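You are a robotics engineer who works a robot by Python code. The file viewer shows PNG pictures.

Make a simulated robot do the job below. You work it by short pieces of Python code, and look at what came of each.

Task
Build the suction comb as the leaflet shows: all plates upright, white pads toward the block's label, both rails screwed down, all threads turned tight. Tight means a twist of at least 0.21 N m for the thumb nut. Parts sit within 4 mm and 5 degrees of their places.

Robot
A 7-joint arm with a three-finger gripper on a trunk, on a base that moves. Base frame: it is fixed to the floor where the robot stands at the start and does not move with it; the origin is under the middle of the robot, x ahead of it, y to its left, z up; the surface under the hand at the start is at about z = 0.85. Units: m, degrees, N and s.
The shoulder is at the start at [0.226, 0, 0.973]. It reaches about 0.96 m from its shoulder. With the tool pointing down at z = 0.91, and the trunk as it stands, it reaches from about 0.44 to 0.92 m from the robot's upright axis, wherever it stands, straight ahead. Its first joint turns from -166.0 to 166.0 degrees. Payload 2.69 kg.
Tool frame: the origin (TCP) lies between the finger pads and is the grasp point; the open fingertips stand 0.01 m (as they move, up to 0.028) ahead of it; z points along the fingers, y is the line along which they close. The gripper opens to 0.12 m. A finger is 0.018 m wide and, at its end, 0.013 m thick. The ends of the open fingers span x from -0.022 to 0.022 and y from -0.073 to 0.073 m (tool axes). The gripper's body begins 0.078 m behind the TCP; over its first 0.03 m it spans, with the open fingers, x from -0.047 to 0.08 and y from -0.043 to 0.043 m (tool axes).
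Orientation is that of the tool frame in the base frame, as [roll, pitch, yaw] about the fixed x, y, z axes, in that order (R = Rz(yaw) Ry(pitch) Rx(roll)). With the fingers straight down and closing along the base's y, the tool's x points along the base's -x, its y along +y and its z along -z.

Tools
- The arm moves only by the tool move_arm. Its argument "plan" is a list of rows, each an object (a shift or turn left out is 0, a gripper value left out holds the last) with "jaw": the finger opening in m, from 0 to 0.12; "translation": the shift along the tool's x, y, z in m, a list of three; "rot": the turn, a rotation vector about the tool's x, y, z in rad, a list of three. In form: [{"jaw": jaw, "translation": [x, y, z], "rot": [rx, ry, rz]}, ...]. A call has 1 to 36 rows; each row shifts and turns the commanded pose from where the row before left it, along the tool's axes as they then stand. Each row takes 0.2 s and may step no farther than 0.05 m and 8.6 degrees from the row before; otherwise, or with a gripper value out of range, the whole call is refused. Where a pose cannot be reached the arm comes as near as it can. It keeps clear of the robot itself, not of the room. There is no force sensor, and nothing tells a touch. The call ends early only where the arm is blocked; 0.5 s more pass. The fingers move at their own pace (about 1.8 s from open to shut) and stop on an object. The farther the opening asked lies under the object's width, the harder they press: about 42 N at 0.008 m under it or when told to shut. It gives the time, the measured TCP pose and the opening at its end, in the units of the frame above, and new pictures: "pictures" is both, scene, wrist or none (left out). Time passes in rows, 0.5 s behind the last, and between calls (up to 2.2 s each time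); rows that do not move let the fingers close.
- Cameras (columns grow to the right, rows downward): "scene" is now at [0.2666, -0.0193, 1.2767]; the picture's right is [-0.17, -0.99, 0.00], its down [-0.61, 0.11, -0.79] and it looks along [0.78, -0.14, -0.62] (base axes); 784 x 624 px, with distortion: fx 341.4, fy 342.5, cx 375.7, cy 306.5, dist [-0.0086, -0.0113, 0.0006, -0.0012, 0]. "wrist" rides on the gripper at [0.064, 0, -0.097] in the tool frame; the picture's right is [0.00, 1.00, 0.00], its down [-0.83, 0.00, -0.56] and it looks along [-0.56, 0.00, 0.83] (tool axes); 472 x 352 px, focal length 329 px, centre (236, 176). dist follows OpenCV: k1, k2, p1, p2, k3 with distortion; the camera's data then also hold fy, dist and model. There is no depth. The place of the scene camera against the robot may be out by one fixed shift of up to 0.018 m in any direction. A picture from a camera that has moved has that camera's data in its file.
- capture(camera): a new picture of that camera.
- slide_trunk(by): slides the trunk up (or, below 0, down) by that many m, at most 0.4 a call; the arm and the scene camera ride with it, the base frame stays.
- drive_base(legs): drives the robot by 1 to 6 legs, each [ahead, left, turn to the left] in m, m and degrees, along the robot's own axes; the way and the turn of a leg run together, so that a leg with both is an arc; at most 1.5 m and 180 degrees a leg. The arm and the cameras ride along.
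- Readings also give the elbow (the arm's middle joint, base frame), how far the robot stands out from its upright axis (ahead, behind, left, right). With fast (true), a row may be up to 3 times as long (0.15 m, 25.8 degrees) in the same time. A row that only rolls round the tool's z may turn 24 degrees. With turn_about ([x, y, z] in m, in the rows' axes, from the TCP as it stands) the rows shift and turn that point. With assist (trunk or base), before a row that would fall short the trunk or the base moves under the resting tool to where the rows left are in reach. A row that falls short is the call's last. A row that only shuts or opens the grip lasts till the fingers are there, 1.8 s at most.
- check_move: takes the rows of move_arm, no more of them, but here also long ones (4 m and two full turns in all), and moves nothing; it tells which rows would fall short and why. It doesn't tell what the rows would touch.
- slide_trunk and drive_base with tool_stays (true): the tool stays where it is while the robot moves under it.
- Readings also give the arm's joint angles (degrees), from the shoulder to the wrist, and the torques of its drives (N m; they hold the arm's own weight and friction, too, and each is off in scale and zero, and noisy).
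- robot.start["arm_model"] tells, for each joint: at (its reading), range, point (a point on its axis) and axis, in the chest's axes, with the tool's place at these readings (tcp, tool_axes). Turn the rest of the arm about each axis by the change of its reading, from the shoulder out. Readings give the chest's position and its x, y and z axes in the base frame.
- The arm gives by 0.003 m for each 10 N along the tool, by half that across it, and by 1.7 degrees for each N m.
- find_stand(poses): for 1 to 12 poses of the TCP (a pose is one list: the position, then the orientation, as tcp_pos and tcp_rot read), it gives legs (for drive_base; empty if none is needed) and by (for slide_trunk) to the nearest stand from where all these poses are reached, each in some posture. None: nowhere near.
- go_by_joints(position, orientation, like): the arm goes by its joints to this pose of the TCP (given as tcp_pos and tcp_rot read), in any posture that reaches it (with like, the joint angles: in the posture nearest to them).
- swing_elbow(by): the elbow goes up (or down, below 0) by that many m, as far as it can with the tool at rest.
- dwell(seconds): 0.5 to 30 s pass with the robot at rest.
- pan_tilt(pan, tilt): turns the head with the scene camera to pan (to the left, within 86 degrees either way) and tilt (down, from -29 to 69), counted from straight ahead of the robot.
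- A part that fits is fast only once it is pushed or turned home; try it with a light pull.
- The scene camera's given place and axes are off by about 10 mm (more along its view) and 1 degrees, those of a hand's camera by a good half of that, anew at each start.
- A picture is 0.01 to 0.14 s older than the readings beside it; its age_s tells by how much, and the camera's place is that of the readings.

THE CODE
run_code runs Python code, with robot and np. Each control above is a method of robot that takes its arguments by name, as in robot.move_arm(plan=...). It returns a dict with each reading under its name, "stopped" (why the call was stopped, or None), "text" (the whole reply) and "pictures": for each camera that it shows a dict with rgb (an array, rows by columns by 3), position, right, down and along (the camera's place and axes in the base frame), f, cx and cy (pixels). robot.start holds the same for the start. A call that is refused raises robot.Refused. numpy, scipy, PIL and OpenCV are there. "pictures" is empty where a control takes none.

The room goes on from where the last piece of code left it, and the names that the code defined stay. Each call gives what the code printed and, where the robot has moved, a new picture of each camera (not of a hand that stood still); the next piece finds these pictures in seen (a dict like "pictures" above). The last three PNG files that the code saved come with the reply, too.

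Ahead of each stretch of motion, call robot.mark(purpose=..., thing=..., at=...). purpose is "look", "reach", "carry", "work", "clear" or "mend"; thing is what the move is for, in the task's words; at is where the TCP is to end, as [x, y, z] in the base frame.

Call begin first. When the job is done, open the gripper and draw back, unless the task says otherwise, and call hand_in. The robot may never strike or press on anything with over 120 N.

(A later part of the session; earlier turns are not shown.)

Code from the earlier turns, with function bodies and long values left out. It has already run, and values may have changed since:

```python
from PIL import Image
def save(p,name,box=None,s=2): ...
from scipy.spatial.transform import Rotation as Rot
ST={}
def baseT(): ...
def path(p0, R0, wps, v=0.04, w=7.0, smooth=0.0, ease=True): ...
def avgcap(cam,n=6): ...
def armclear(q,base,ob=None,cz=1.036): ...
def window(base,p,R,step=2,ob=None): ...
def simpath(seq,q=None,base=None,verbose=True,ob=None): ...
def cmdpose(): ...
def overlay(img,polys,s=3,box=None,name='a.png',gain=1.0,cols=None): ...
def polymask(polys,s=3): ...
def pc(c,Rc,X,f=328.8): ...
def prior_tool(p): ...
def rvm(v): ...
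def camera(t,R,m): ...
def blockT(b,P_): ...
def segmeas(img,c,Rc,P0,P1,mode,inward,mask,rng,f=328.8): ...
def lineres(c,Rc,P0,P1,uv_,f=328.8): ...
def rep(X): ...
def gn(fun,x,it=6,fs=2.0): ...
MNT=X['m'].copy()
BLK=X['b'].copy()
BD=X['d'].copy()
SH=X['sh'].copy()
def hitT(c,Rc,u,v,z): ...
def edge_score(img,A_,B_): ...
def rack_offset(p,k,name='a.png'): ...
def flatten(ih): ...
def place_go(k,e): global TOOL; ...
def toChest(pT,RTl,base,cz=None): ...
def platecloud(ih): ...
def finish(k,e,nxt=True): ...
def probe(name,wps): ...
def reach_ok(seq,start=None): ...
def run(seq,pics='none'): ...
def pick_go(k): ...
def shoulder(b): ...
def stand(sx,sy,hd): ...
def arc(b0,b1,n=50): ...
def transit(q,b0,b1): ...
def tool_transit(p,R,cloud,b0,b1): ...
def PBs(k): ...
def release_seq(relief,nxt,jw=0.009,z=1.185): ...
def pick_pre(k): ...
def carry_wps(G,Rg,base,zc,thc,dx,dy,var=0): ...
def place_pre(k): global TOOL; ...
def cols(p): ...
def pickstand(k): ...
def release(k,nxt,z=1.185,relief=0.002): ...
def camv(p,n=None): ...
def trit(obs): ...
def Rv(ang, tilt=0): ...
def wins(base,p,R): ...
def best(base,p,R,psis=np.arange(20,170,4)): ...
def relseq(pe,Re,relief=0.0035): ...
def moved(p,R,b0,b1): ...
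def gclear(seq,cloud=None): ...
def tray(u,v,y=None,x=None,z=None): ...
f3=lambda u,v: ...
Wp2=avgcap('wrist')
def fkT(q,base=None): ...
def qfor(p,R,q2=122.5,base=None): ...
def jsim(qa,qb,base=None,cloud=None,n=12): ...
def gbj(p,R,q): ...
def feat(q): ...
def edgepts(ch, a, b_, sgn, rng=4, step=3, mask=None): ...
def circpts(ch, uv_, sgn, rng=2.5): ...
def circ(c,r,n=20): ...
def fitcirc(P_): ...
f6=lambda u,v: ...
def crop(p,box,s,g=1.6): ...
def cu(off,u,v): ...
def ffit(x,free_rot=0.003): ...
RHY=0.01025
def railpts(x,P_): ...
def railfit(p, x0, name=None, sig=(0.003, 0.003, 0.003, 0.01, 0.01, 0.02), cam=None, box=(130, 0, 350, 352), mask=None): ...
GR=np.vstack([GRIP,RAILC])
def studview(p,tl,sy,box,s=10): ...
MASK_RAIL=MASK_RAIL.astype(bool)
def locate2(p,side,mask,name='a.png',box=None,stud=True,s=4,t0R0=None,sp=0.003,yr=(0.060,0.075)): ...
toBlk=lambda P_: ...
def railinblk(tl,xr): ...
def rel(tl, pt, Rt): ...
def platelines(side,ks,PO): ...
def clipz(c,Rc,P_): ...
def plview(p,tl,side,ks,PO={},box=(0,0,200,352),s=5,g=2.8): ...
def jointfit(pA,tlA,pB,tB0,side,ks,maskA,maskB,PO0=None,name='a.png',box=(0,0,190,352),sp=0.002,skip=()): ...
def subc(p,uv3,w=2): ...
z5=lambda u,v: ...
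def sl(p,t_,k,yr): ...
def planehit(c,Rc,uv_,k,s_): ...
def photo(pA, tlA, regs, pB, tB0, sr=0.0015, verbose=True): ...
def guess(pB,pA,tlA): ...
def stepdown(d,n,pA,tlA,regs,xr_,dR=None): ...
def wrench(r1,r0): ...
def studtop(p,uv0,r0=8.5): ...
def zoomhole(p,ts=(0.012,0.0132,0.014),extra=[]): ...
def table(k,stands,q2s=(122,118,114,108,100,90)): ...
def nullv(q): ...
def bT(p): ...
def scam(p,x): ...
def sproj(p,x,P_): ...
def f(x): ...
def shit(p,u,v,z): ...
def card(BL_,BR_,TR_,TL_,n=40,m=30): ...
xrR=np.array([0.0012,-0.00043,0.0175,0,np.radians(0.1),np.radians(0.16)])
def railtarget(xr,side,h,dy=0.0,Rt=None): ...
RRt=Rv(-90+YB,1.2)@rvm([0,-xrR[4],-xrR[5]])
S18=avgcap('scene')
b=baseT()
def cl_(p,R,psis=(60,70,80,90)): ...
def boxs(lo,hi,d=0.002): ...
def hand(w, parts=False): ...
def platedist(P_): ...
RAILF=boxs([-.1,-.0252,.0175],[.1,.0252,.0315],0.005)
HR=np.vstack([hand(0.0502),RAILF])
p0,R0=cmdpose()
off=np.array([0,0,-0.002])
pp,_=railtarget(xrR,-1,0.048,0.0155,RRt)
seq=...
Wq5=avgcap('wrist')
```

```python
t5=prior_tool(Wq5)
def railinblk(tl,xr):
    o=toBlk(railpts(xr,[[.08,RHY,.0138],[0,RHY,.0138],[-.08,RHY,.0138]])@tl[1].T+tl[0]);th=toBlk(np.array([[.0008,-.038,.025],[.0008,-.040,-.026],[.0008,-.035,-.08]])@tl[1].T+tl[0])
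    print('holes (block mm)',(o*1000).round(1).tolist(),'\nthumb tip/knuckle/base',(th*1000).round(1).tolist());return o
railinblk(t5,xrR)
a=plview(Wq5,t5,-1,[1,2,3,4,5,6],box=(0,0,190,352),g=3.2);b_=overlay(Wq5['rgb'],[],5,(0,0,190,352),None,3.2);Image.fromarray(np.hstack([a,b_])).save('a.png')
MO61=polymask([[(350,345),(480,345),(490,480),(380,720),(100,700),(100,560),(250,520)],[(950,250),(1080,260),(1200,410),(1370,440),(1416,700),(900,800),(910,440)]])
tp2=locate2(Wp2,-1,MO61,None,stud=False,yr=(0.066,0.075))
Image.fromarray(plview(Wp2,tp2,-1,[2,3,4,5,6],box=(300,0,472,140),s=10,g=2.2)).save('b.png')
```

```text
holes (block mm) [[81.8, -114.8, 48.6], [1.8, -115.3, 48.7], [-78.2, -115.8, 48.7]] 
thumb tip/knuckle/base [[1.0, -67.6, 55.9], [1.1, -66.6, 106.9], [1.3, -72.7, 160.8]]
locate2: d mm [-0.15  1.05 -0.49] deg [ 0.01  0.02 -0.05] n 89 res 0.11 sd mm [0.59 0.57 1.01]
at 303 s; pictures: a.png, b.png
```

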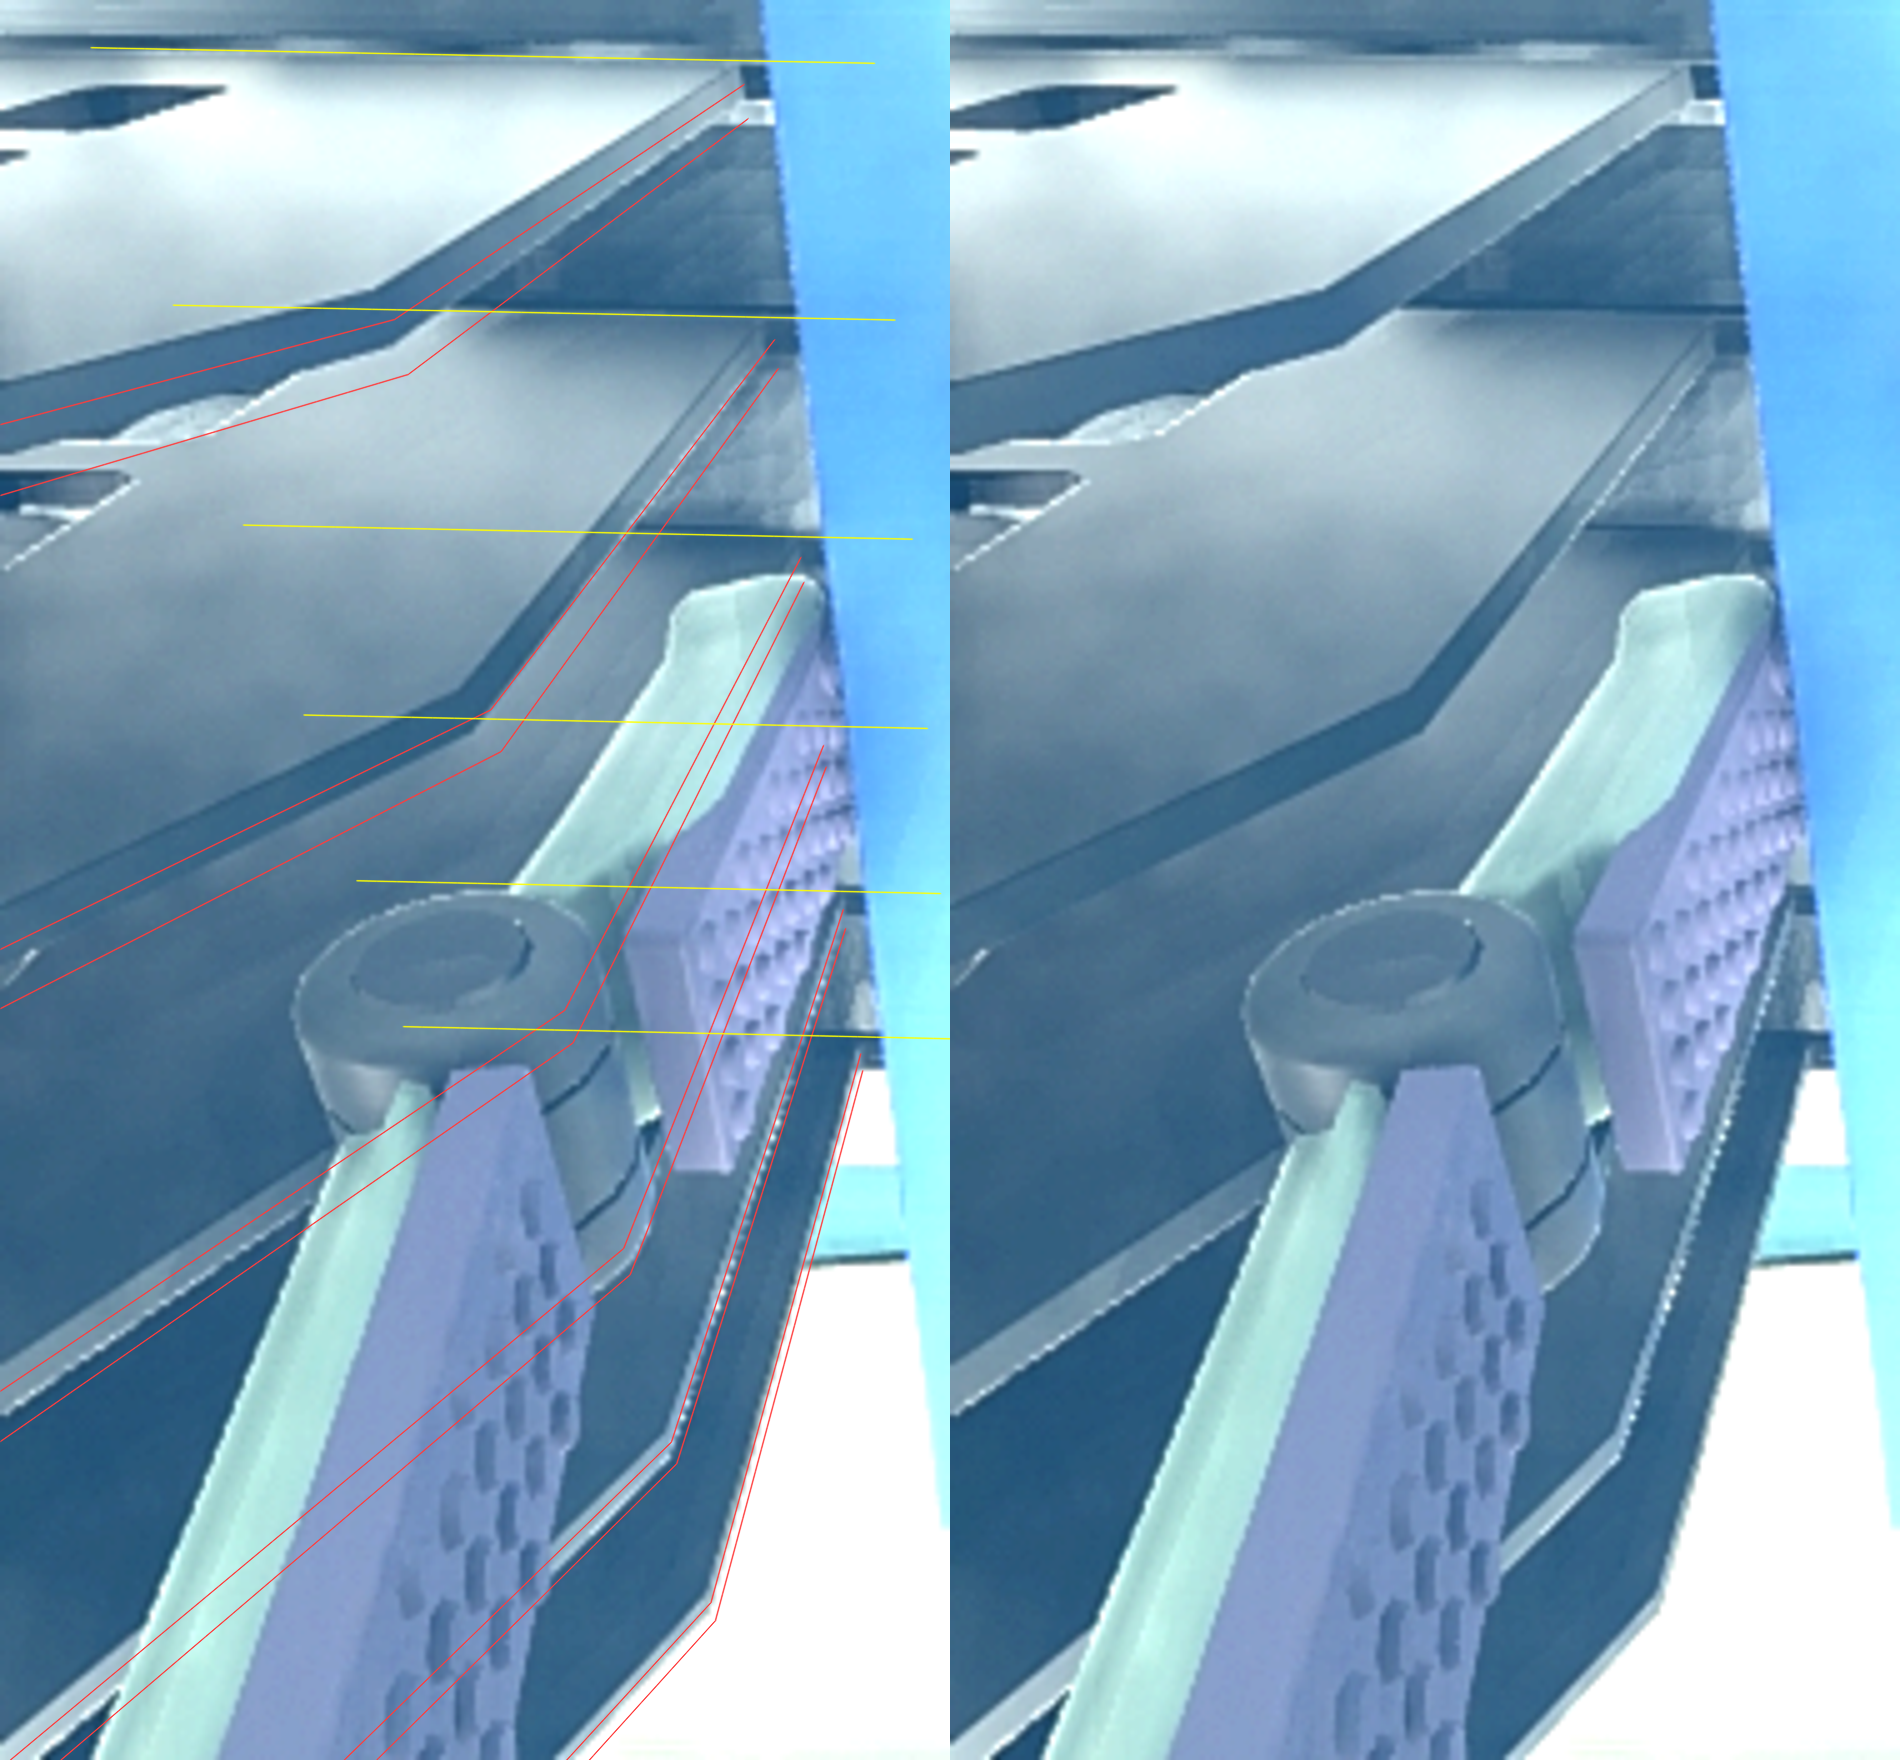

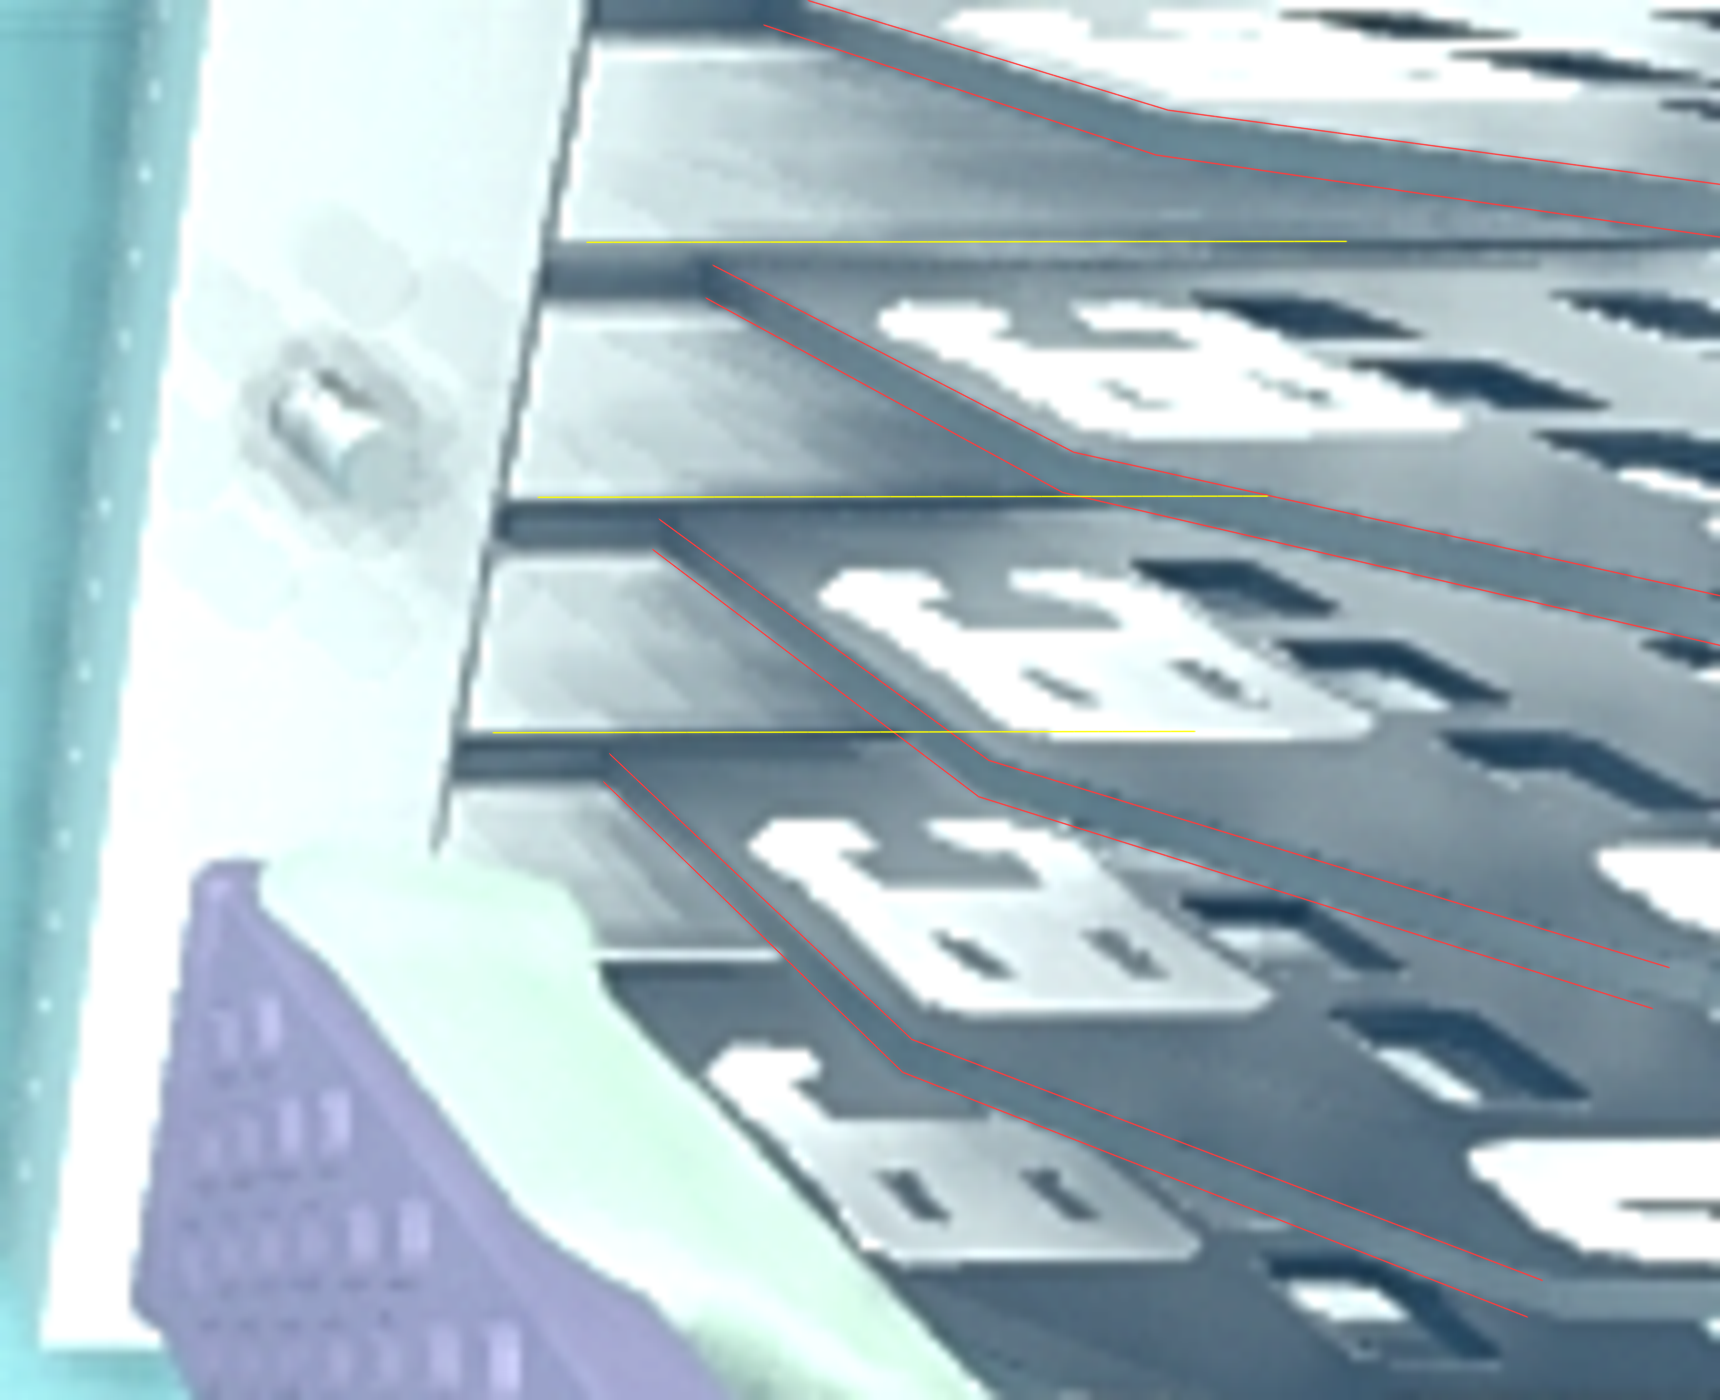

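```python
def cornerfit(p,t0,side,PTS_,LNS_,SLT_,DY0={},sp=0.0015):
    ks=sorted({o[0] for o in PTS_}|{o[0] for o in LNS_});nk=len(ks)
    def P3(x,k,s_,i):
        j=ks.index(k);y,h=[(SH[4],SH[1]),(SH[4],SH[2]+x[6]),(SH[5]+x[7],SH[0])][i];return blockT(BLK,[[(k-4.5)*BD[3]+s_*0.0015+x[8+nk+j]*h/0.1+x[8+2*nk+j],side*y+x[8+j],h-0.0197]])[0]
    def f(x):
        c,Rc=camera(t0[0]+x[:3],rvm(x[3:6])@t0[1],MNT);r=[x[:3]/sp,x[3:6]/0.002,x[6:8]/0.001,(x[8:8+nk]-[DY0.get(k,0) for k in ks])/0.0005,x[8+nk:8+2*nk]/0.0005,x[8+2*nk:]/0.0002]
        r+=[(pc(c,Rc,P3(x,k,s_,i))[0]-z5(*u))/0.6 for k,s_,i,u in PTS_]
        r+=[lineres(c,Rc,P3(x,k,s_,i),P3(x,k,s_,i)*0.5+0.5*P3(x,k,s_,i+1),np.array([z5(*u)]))/0.5 for k,s_,i,u in LNS_]
        r+=[lineres(c,Rc,*blockT(BLK,[[x_,-.07,0],[x_,.07,0]]),np.array([z5(*u)]))/0.5 for x_,u in SLT_]
        return np.concatenate(r)
    x,C_,rr=gn(f,np.zeros(8+3*nk),8,2.5);print('d',(x[:3]*1000).round(2),np.degrees(x[3:6]).round(2),'sd',(np.sqrt(np.diag(C_))[:3]*1000).round(2),(x[6:]*1000).round(1),'\nres',rr[8+3*nk:].round(1))
    return t0[0]+x[:3],rvm(x[3:6])@t0[1]
xk=lambda k:(k-4.5)*BD[3]
tq5=cornerfit(Wq5,t5,-1,[(6,1,1,(376,289)),(6,-1,1,(393,345)),(6,1,0,(738,66)),(6,-1,0,(741,98)),(5,1,1,(460,690)),(5,-1,1,(474,731)),(5,1,0,(762,320)),(5,-1,0,(766,350)),(2,1,1,(667,1440)),(2,-1,1,(671,1460)),(1,-1,1,(711,1608))],
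  [(6,1,1,(0,382)),(6,-1,1,(0,452)),(5,1,1,(0,905)),(4,-1,1,(0,1412)),(4,-1,1,(300,1220)),(4,1,1,(0,1362)),(1,-1,0,(830,1150))],
  [(xk(5)+BD[4],(500,304)),(xk(5)+BD[4],(780,306)),(xk(4)+BD[4],(720,526)),(xk(2)+BD[4],(850,886)),(xk(1)+BD[4],(850,1030)),(-BD[0],(870,1166)),(xk(6)-BD[4],(745,126))],{5:.0005,6:-.0004,4:-.0002})
railinblk(tq5,xrR);Image.fromarray(plview(Wq5,tq5,-1,[1,2,3,4,5,6],box=(0,0,190,352),g=3.2)).save('a.png')
```

```text
d [-1.19 -0.63 -0.4 ] [-0.06  0.02 -0.05] sd [0.22 0.28 0.46] [-0.4 -0.8 -0.1 -0.2 -0.3  0.8 -0.1  0.4 -0.6  0.   0.1  0.3  0.1 -0.1 -0.   0.1  0.1] 
res [ 0.3  0.1 -0.7  0.1  0.2 -0.   0.6  0.7  0.9 -0.2 -0.2  0.3 -0.3  0.7 -0.4  0.4 -0.4 -0.7  0.1 -0.1 -1.2  0.8 -0.3  0.2 -0.2  0.6 -3.3  0.4  1.3 -1.   0.3
  0.1 -0.2  0.6 -1.1 -0.6]
holes (block mm) [[80.6, -115.6, 48.2], [0.6, -116.0, 48.3], [-79.4, -116.4, 48.3]] 
thumb tip/knuckle/base [[-0.2, -68.3, 55.5], [-0.1, -67.2, 106.5], [0.1, -73.3, 160.4]]
at 303 s; pictures: a.png
```

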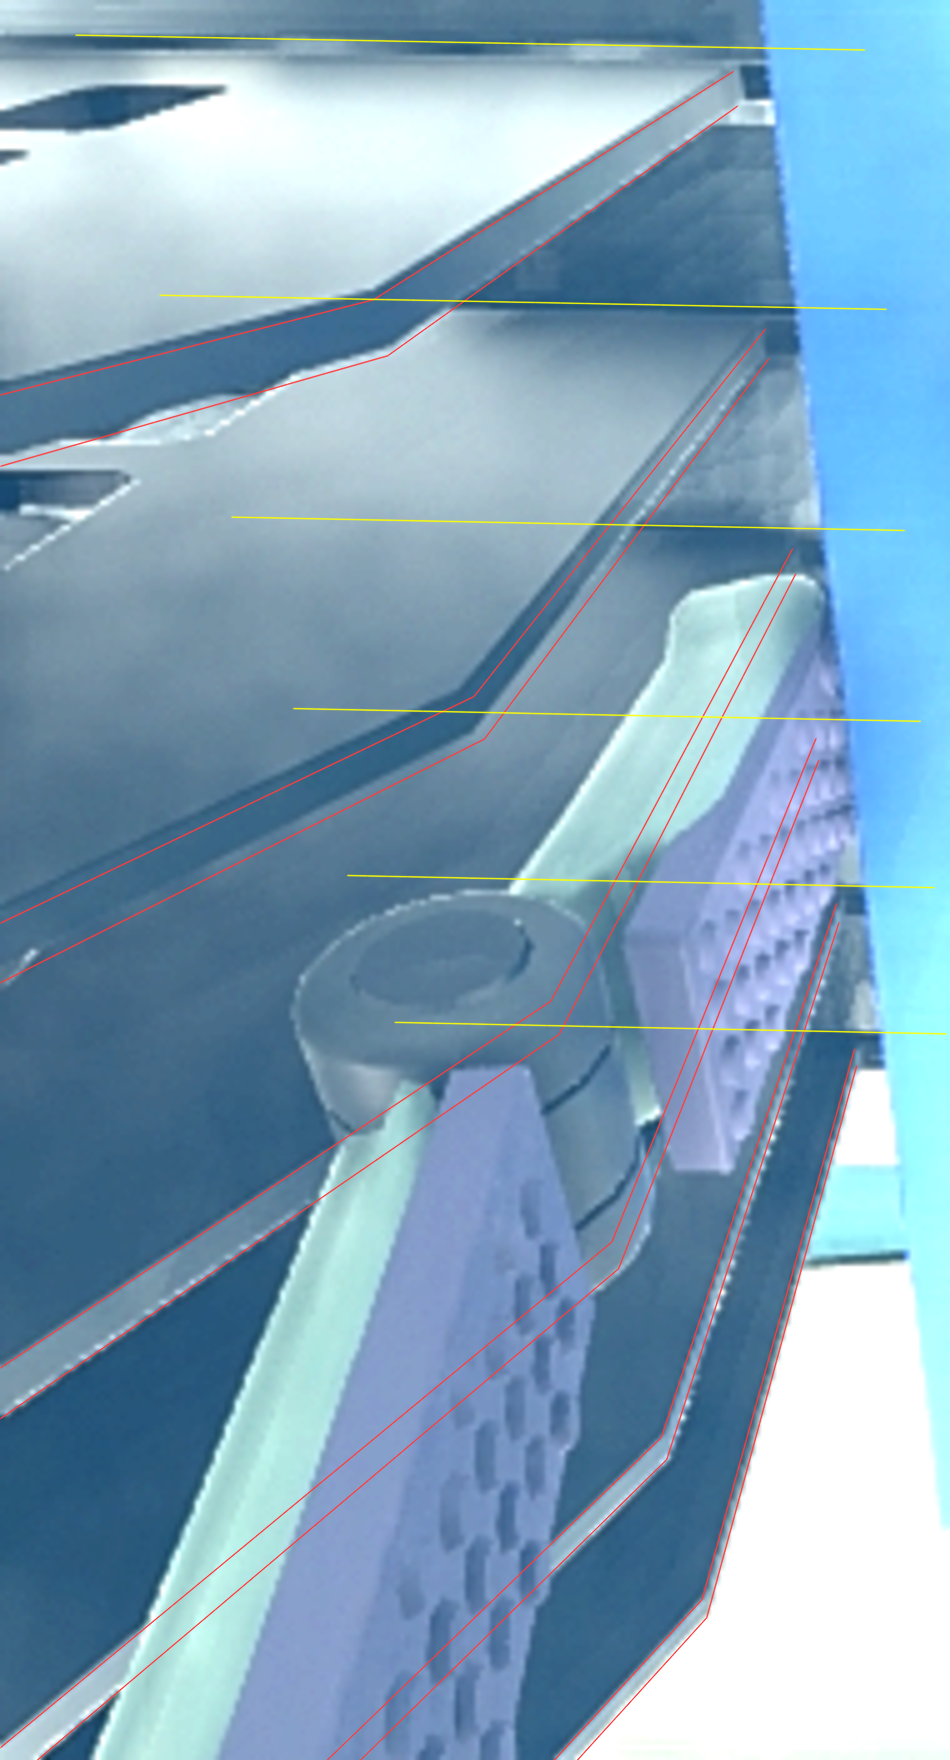

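```python
def learnlines(p,tl,side,spec,mask):
    c,Rc=camera(*tl,MNT);img=np.clip(p['rgb']*2.5,0,255);out=[]
    for k,s_,i,t0_,t1_ in spec:
        if k>0:
            P_=[L[3] for L in platelines(side,[k],{}) if np.sign(L[1])==s_ and L[2]==i][0]
        else: P_=blockT(BLK,[[s_,side*0.03,0],[s_,side*0.075,0]])
        A_,B_=P_[0]+(P_[1]-P_[0])*t0_,P_[0]+(P_[1]-P_[0])*t1_;u_=segmeas(img,c,Rc,A_,B_,'any',None,mask,3)
        if len(u_)<4: print('skip',k,s_,i);continue
        Q=planehit(c,Rc,u_,k,s_*0.0015) if k>0 else np.array([hitT(c,Rc,*u,BLK[2]) for u in u_])
        d=(B_-A_)/np.linalg.norm(B_-A_);off=np.median((Q-A_)-((Q-A_)@d)[:,None]*d,0);out.append(np.array([A_+off,B_+off]))
    return out
def tracklines(p,t0,LS,mask,name=None,sp=0.002,rngs=(3.5,2,1.5)):
    img=np.clip(p['rgb']*2.5,0,255);x=np.zeros(6);tl=lambda x:(t0[0]+x[:3],rvm(x[3:])@t0[1])
    for rng in rngs:
        c,Rc=camera(*tl(x),MNT);E=[(P_,segmeas(img,c,Rc,P_[0],P_[1],'any',None,mask,rng)) for P_ in LS];E=[e for e in E if len(e[1])>2]
        def f(x):
            c,Rc=camera(*tl(x),MNT);return np.concatenate([x[:3]/sp,x[3:]/0.0015]+[lineres(c,Rc,P_[0],P_[1],u_)/(0.35*np.sqrt(max(1,len(u_)/2))) for P_,u_ in E])
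        x,C_,rr=gn(f,x,4,0.5)
    c,Rc=camera(*tl(x),MNT);print('track d',(x[:3]*1000).round(2),np.degrees(x[3:]).round(2),'sd',(np.sqrt(np.diag(C_))[:3]*1000).round(2),[round(float(np.median(lineres(c,Rc,P_[0],P_[1],u_))),1) for P_,u_ in E])
    if name: overlay(p['rgb'],[[u] for e in E for u in e[1][::2]]+[clipz(c,Rc,P_) for P_ in LS],5,(0,0,300,352),name,3.0,[(0,255,0)]*sum(len(e[1][::2]) for e in E)+[(255,60,60)]*len(LS))
    return tl(x)
LSR=learnlines(Wq5,tq5,-1,[(6,1,0,.45,.97),(6,-1,0,.45,.97),(6,1,1,.03,.6),(6,-1,1,.03,.3),(5,1,0,.6,.97),(5,-1,0,.3,.97),(5,1,1,.03,.6),(5,-1,1,.03,.6),(4,-1,1,.45,.9),(1,-1,0,.1,.95),(1,-1,1,.05,.5),(0,xk(5)+BD[4],0,.25,.8),(0,xk(4)+BD[4],0,.45,.75),(0,-BD[0],0,.62,.9)],MASK_RAIL)
tracklines(Wq5,tq5,LSR,MASK_RAIL)
pt,_=railtarget(xrR,-1,0.0325,0.0,RRt);pc_,Rc_=rel(tq5,pt,RRt);p0,R0=cmdpose();print((pc_-p0)*1000,np.degrees(Rot.from_matrix(Rc_@R0.T).as_rotvec()))
seq=[(p0+(pc_-p0)*np.array([1,a,b_]),Rc_,None) for a,b_ in ((.3,.2),(.65,.5),(.9,.8),(1,1))]
run(seq);Wq6=avgcap('wrist');print(wrench(Wq6['rd'],Wq5['rd']));tq6=tracklines(Wq6,guess(Wq6,Wq5,tq5),LSR,MASK_RAIL,'a.png');railinblk(tq6,xrR)
```

```text
skip 0 -0.10512240779684338 0
track d [ 0.   -0.01 -0.02] [ 0.02 -0.01  0.  ] sd [0.06 0.09 0.26] [0.0, 0.0, -0.0, -0.0, 0.0, -0.0, 0.1, -0.0, -0.1, -0.0, 0.0, -0.0, -0.0]
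[ -0.4425  15.9177 -15.7493] [ 0.1235 -0.0382 -0.2849]
t 303.7 stop None | p [0.4716 0.6475 0.9455] z [ 0.     0.019 -1.   ] y [-0.01  -1.    -0.019] w 0.0502 
 q [1.1, 108.0, 93.7, 66.2, 72.5, 95.0, -66.8] tq [0.53, 23.46, -10.12, -3.12, -0.01, 0.13, -0.03] elb [0.301 0.96  1.147] base [-0.2679  0.9997 -0.0699] chest z 1.0377
 err mm [ 2.  -0.2  1.4] deg [-0.22 -0.06 -0.06] rows 4 []
[-0.12  0.23  0.89 -0.03  0.08 -0.05]
track d [ 0.05 -0.23  0.9 ] [-0.01  0.08  0.26] sd [0.08 0.11 0.33] [-0.3, 0.7, -0.1, 0.2, -0.7, 0.1, 0.0, -0.0]
holes (block mm) [[79.6, -100.9, 31.9], [-0.4, -100.8, 31.9], [-80.4, -100.6, 32.0]] 
thumb tip/knuckle/base [[-0.9, -53.1, 39.1], [-0.8, -52.0, 90.1], [-0.6, -58.0, 144.0]]
at 304 s; pictures: scene, wrist, a.png
```

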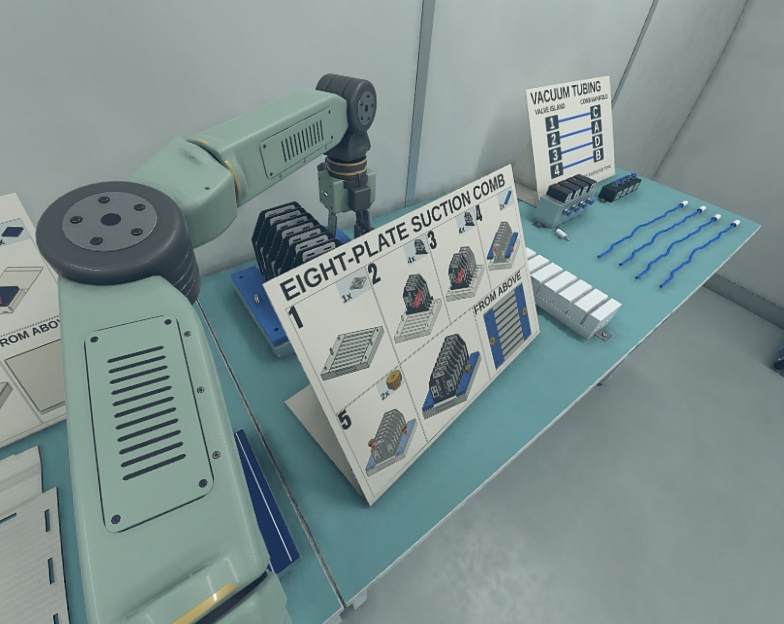

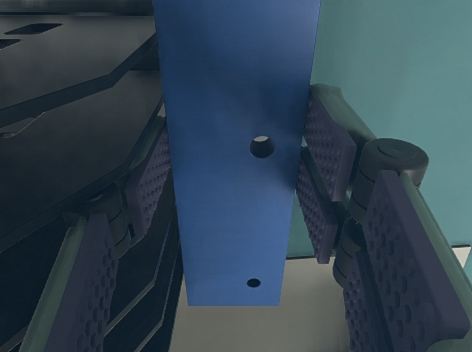

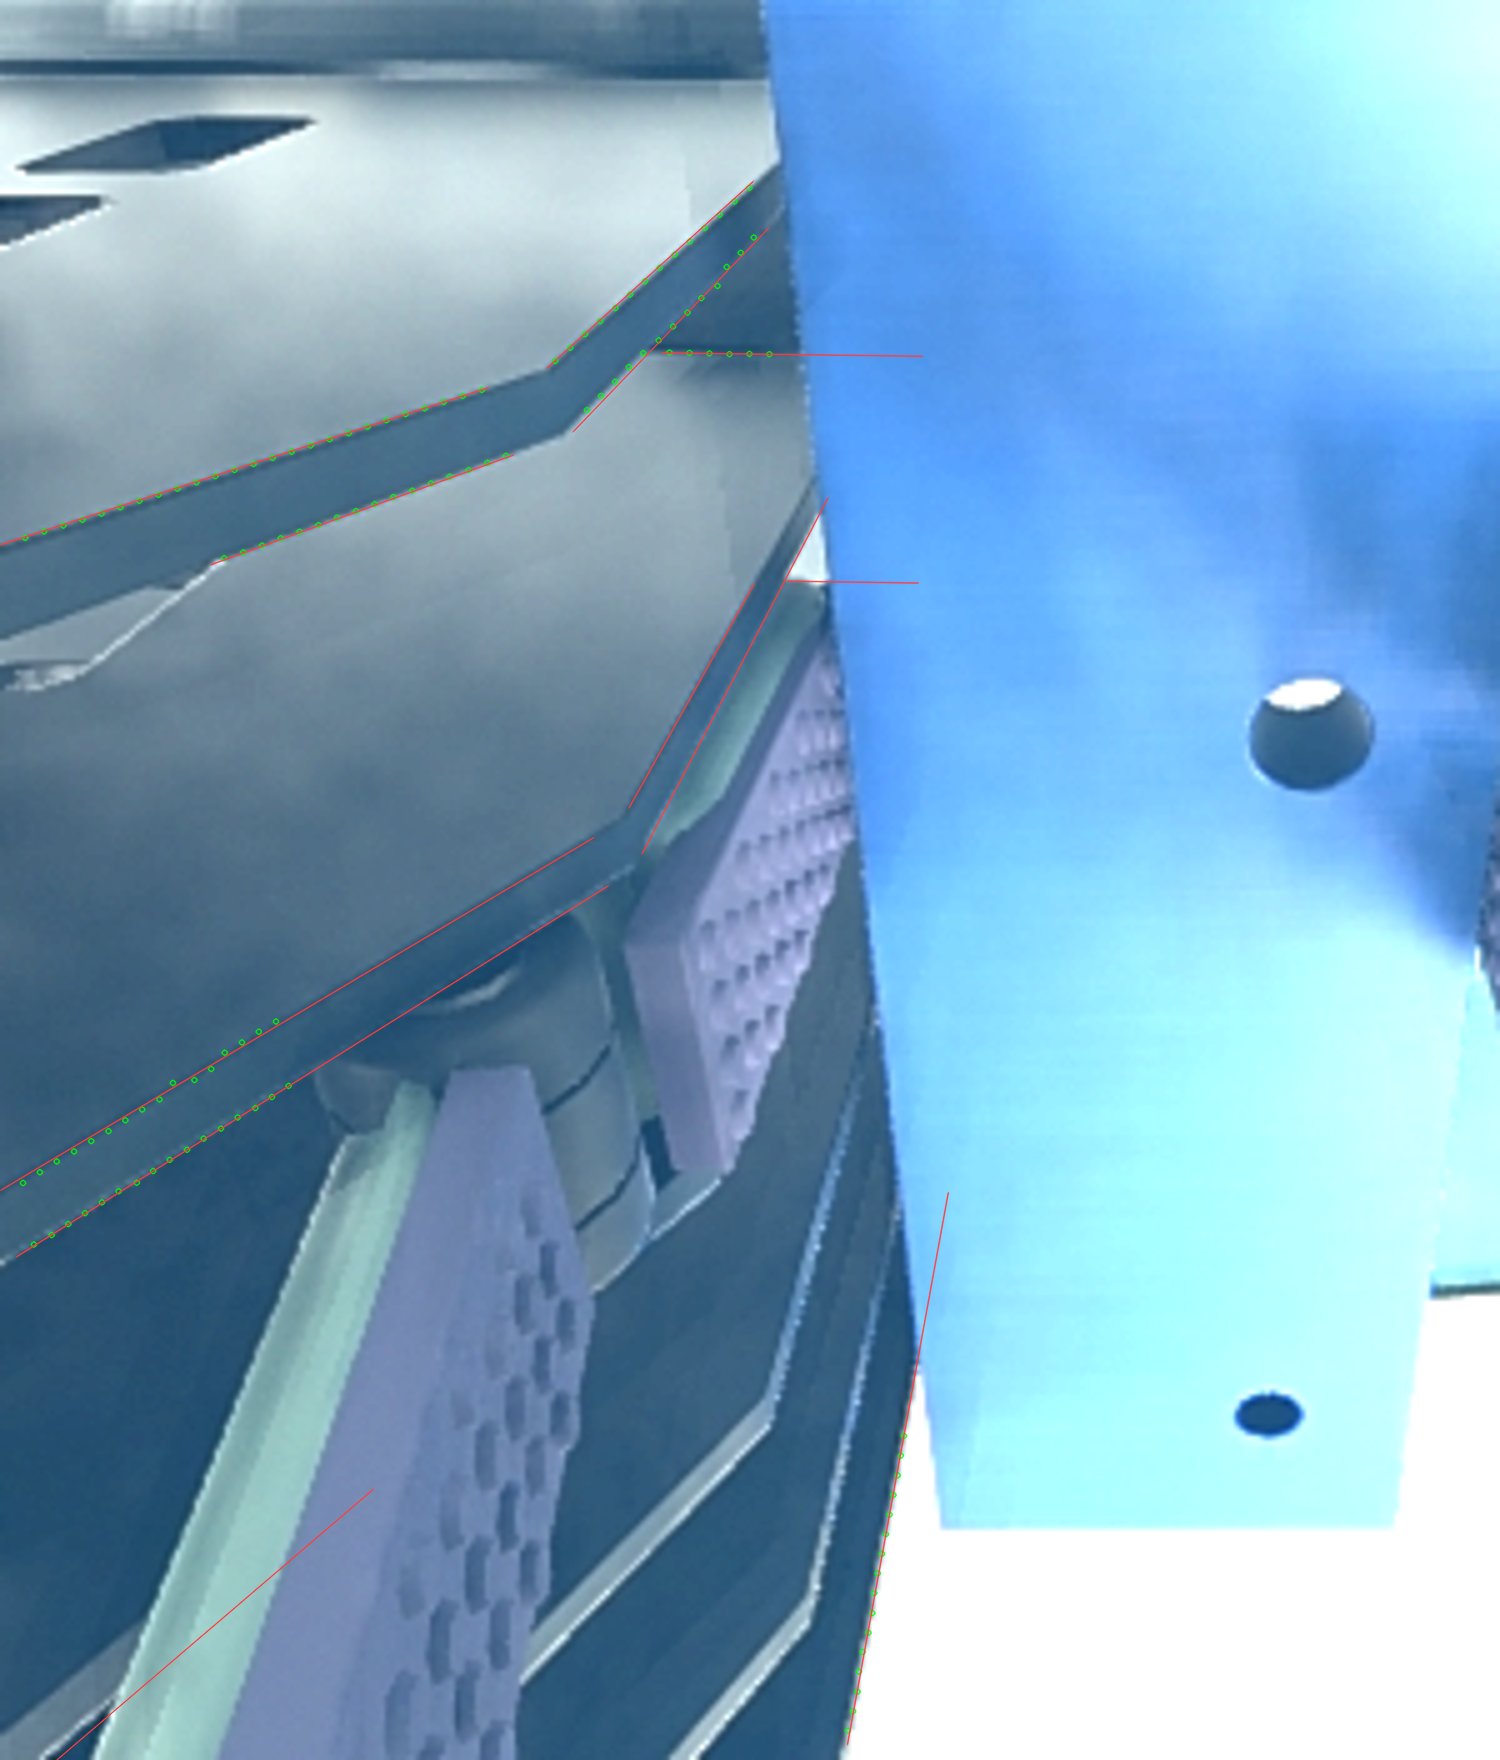

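```python
def stepR(d,n,pA,tlA,name=None,dR=None):
    p0,R0=cmdpose();d=np.array(d);R1=R0 if dR is None else dR@R0
    run([(p0+np.r_[d[:2],d[2]*(i+1)/n],R1,None) for i in range(n)]);p=avgcap('wrist');print('wrench',wrench(p['rd'],Wq5['rd']))
    t_=tracklines(p,guess(p,pA,tlA),LSR,MASK_RAIL,name);railinblk(t_,xrR);return p,t_
Wq7,tq7=stepR([0.0004,0.0007,-0.010],4,Wq6,tq6);save(Wq7,'a.png',(100,60,340,340),5)
```

```text
t 304.8 stop None | p [0.4702 0.6466 0.9377] z [ 0.     0.021 -1.   ] y [-0.01  -1.    -0.021] w 0.0502 
 q [0.9, 107.4, 94.0, 66.9, 72.8, 94.4, -67.1] tq [0.27, 23.61, -10.39, -2.49, -0.12, -0.09, -0.05] elb [0.301 0.962 1.141] base [-0.2679  0.9997  0.0301] chest z 1.0377
 err mm [ 0.1 -1.8  3.6] deg [-0.12 -0.06 -0.06] rows 4 []
wrench [ 3.53 -2.81  1.76  0.92  0.93 -0.05]
track d [ 0.42  0.12 -0.09] [-0.01  0.12  0.04] sd [0.07 0.1  0.29] [-0.4, 0.8, -0.1, 0.2, -0.8, -0.1, 0.1, 0.0]
holes (block mm) [[79.2, -100.3, 23.4], [-0.8, -100.2, 23.7], [-80.8, -100.1, 23.9]] 
thumb tip/knuckle/base [[-1.2, -52.5, 31.0], [-1.0, -51.5, 82.0], [-0.8, -57.6, 135.9]]
at 305 s; pictures: scene, wrist, a.png
```

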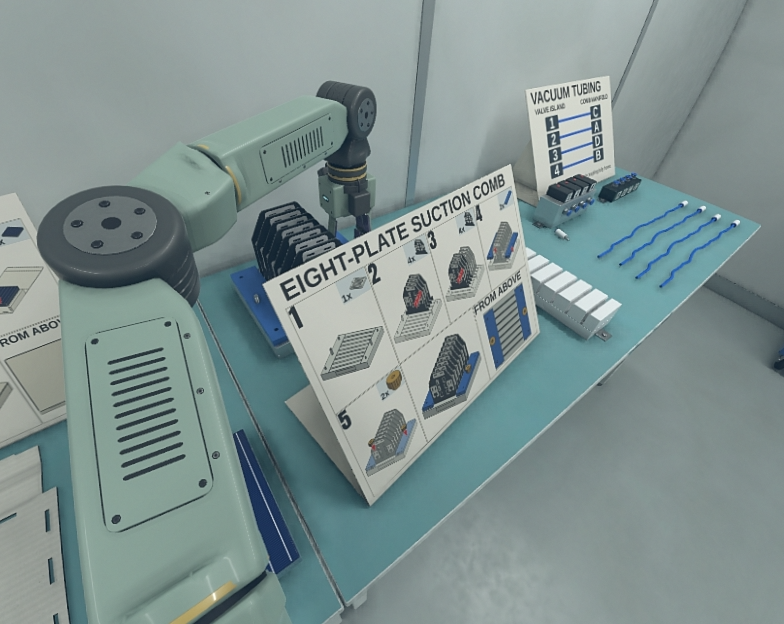

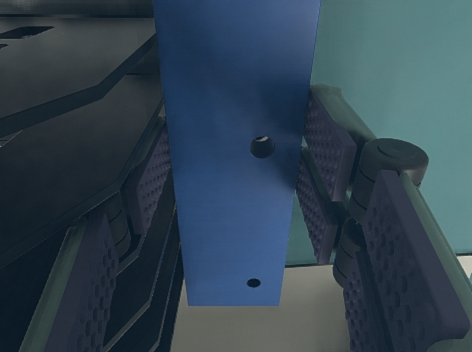

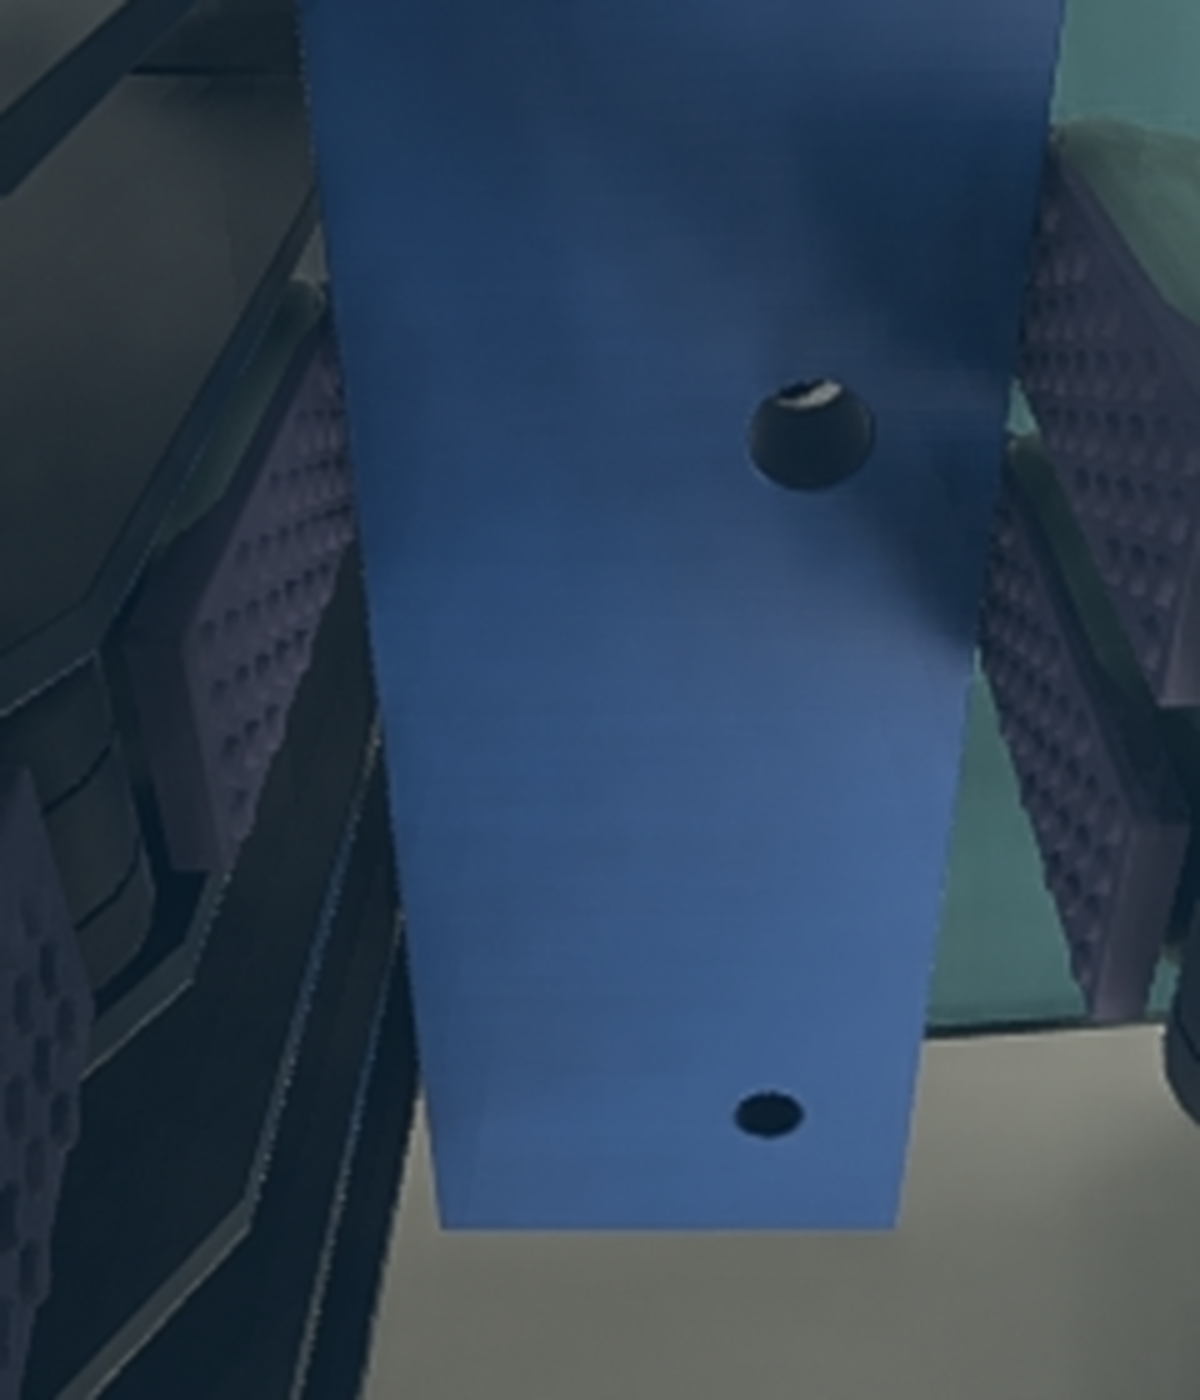

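```python
Wq8,tq8=stepR([0.0008,-0.0002,-0.0175],5,Wq7,tq7,'b.png');save(Wq8,'a.png',(100,60,340,340),5)
```

```text
t 306.2 stop None | p [0.4714 0.6486 0.9197] z [ 0.     0.021 -1.   ] y [-0.01  -1.    -0.021] w 0.0502 
 q [0.4, 106.2, 94.8, 68.0, 73.6, 92.8, -67.5] tq [0.52, 23.25, -10.58, -3.1, -0.1, 0.23, 0.0] elb [0.305 0.966 1.136] base [-0.2678  0.9996 -0.0699] chest z 1.0377
 err mm [0.6 0.3 3.1] deg [-0.12 -0.06 -0.06] rows 5 []
wrench [-0.67  0.58  0.6  -0.15 -0.18 -0.02]
track d [-0.25 -0.74 -0.42] [ 0.01  0.04 -0.06] sd [0.08 0.1  0.23] [-0.4, 0.9, -0.5, 0.4, 0.2, -0.3, -0.0, -0.1]
holes (block mm) [[79.8, -99.7, 5.7], [-0.2, -99.5, 6.0], [-80.2, -99.3, 6.3]] 
thumb tip/knuckle/base [[-0.5, -51.8, 13.2], [-0.2, -50.8, 64.2], [0.1, -56.9, 118.1]]
at 306 s; pictures: scene, wrist, b.png, a.png
```

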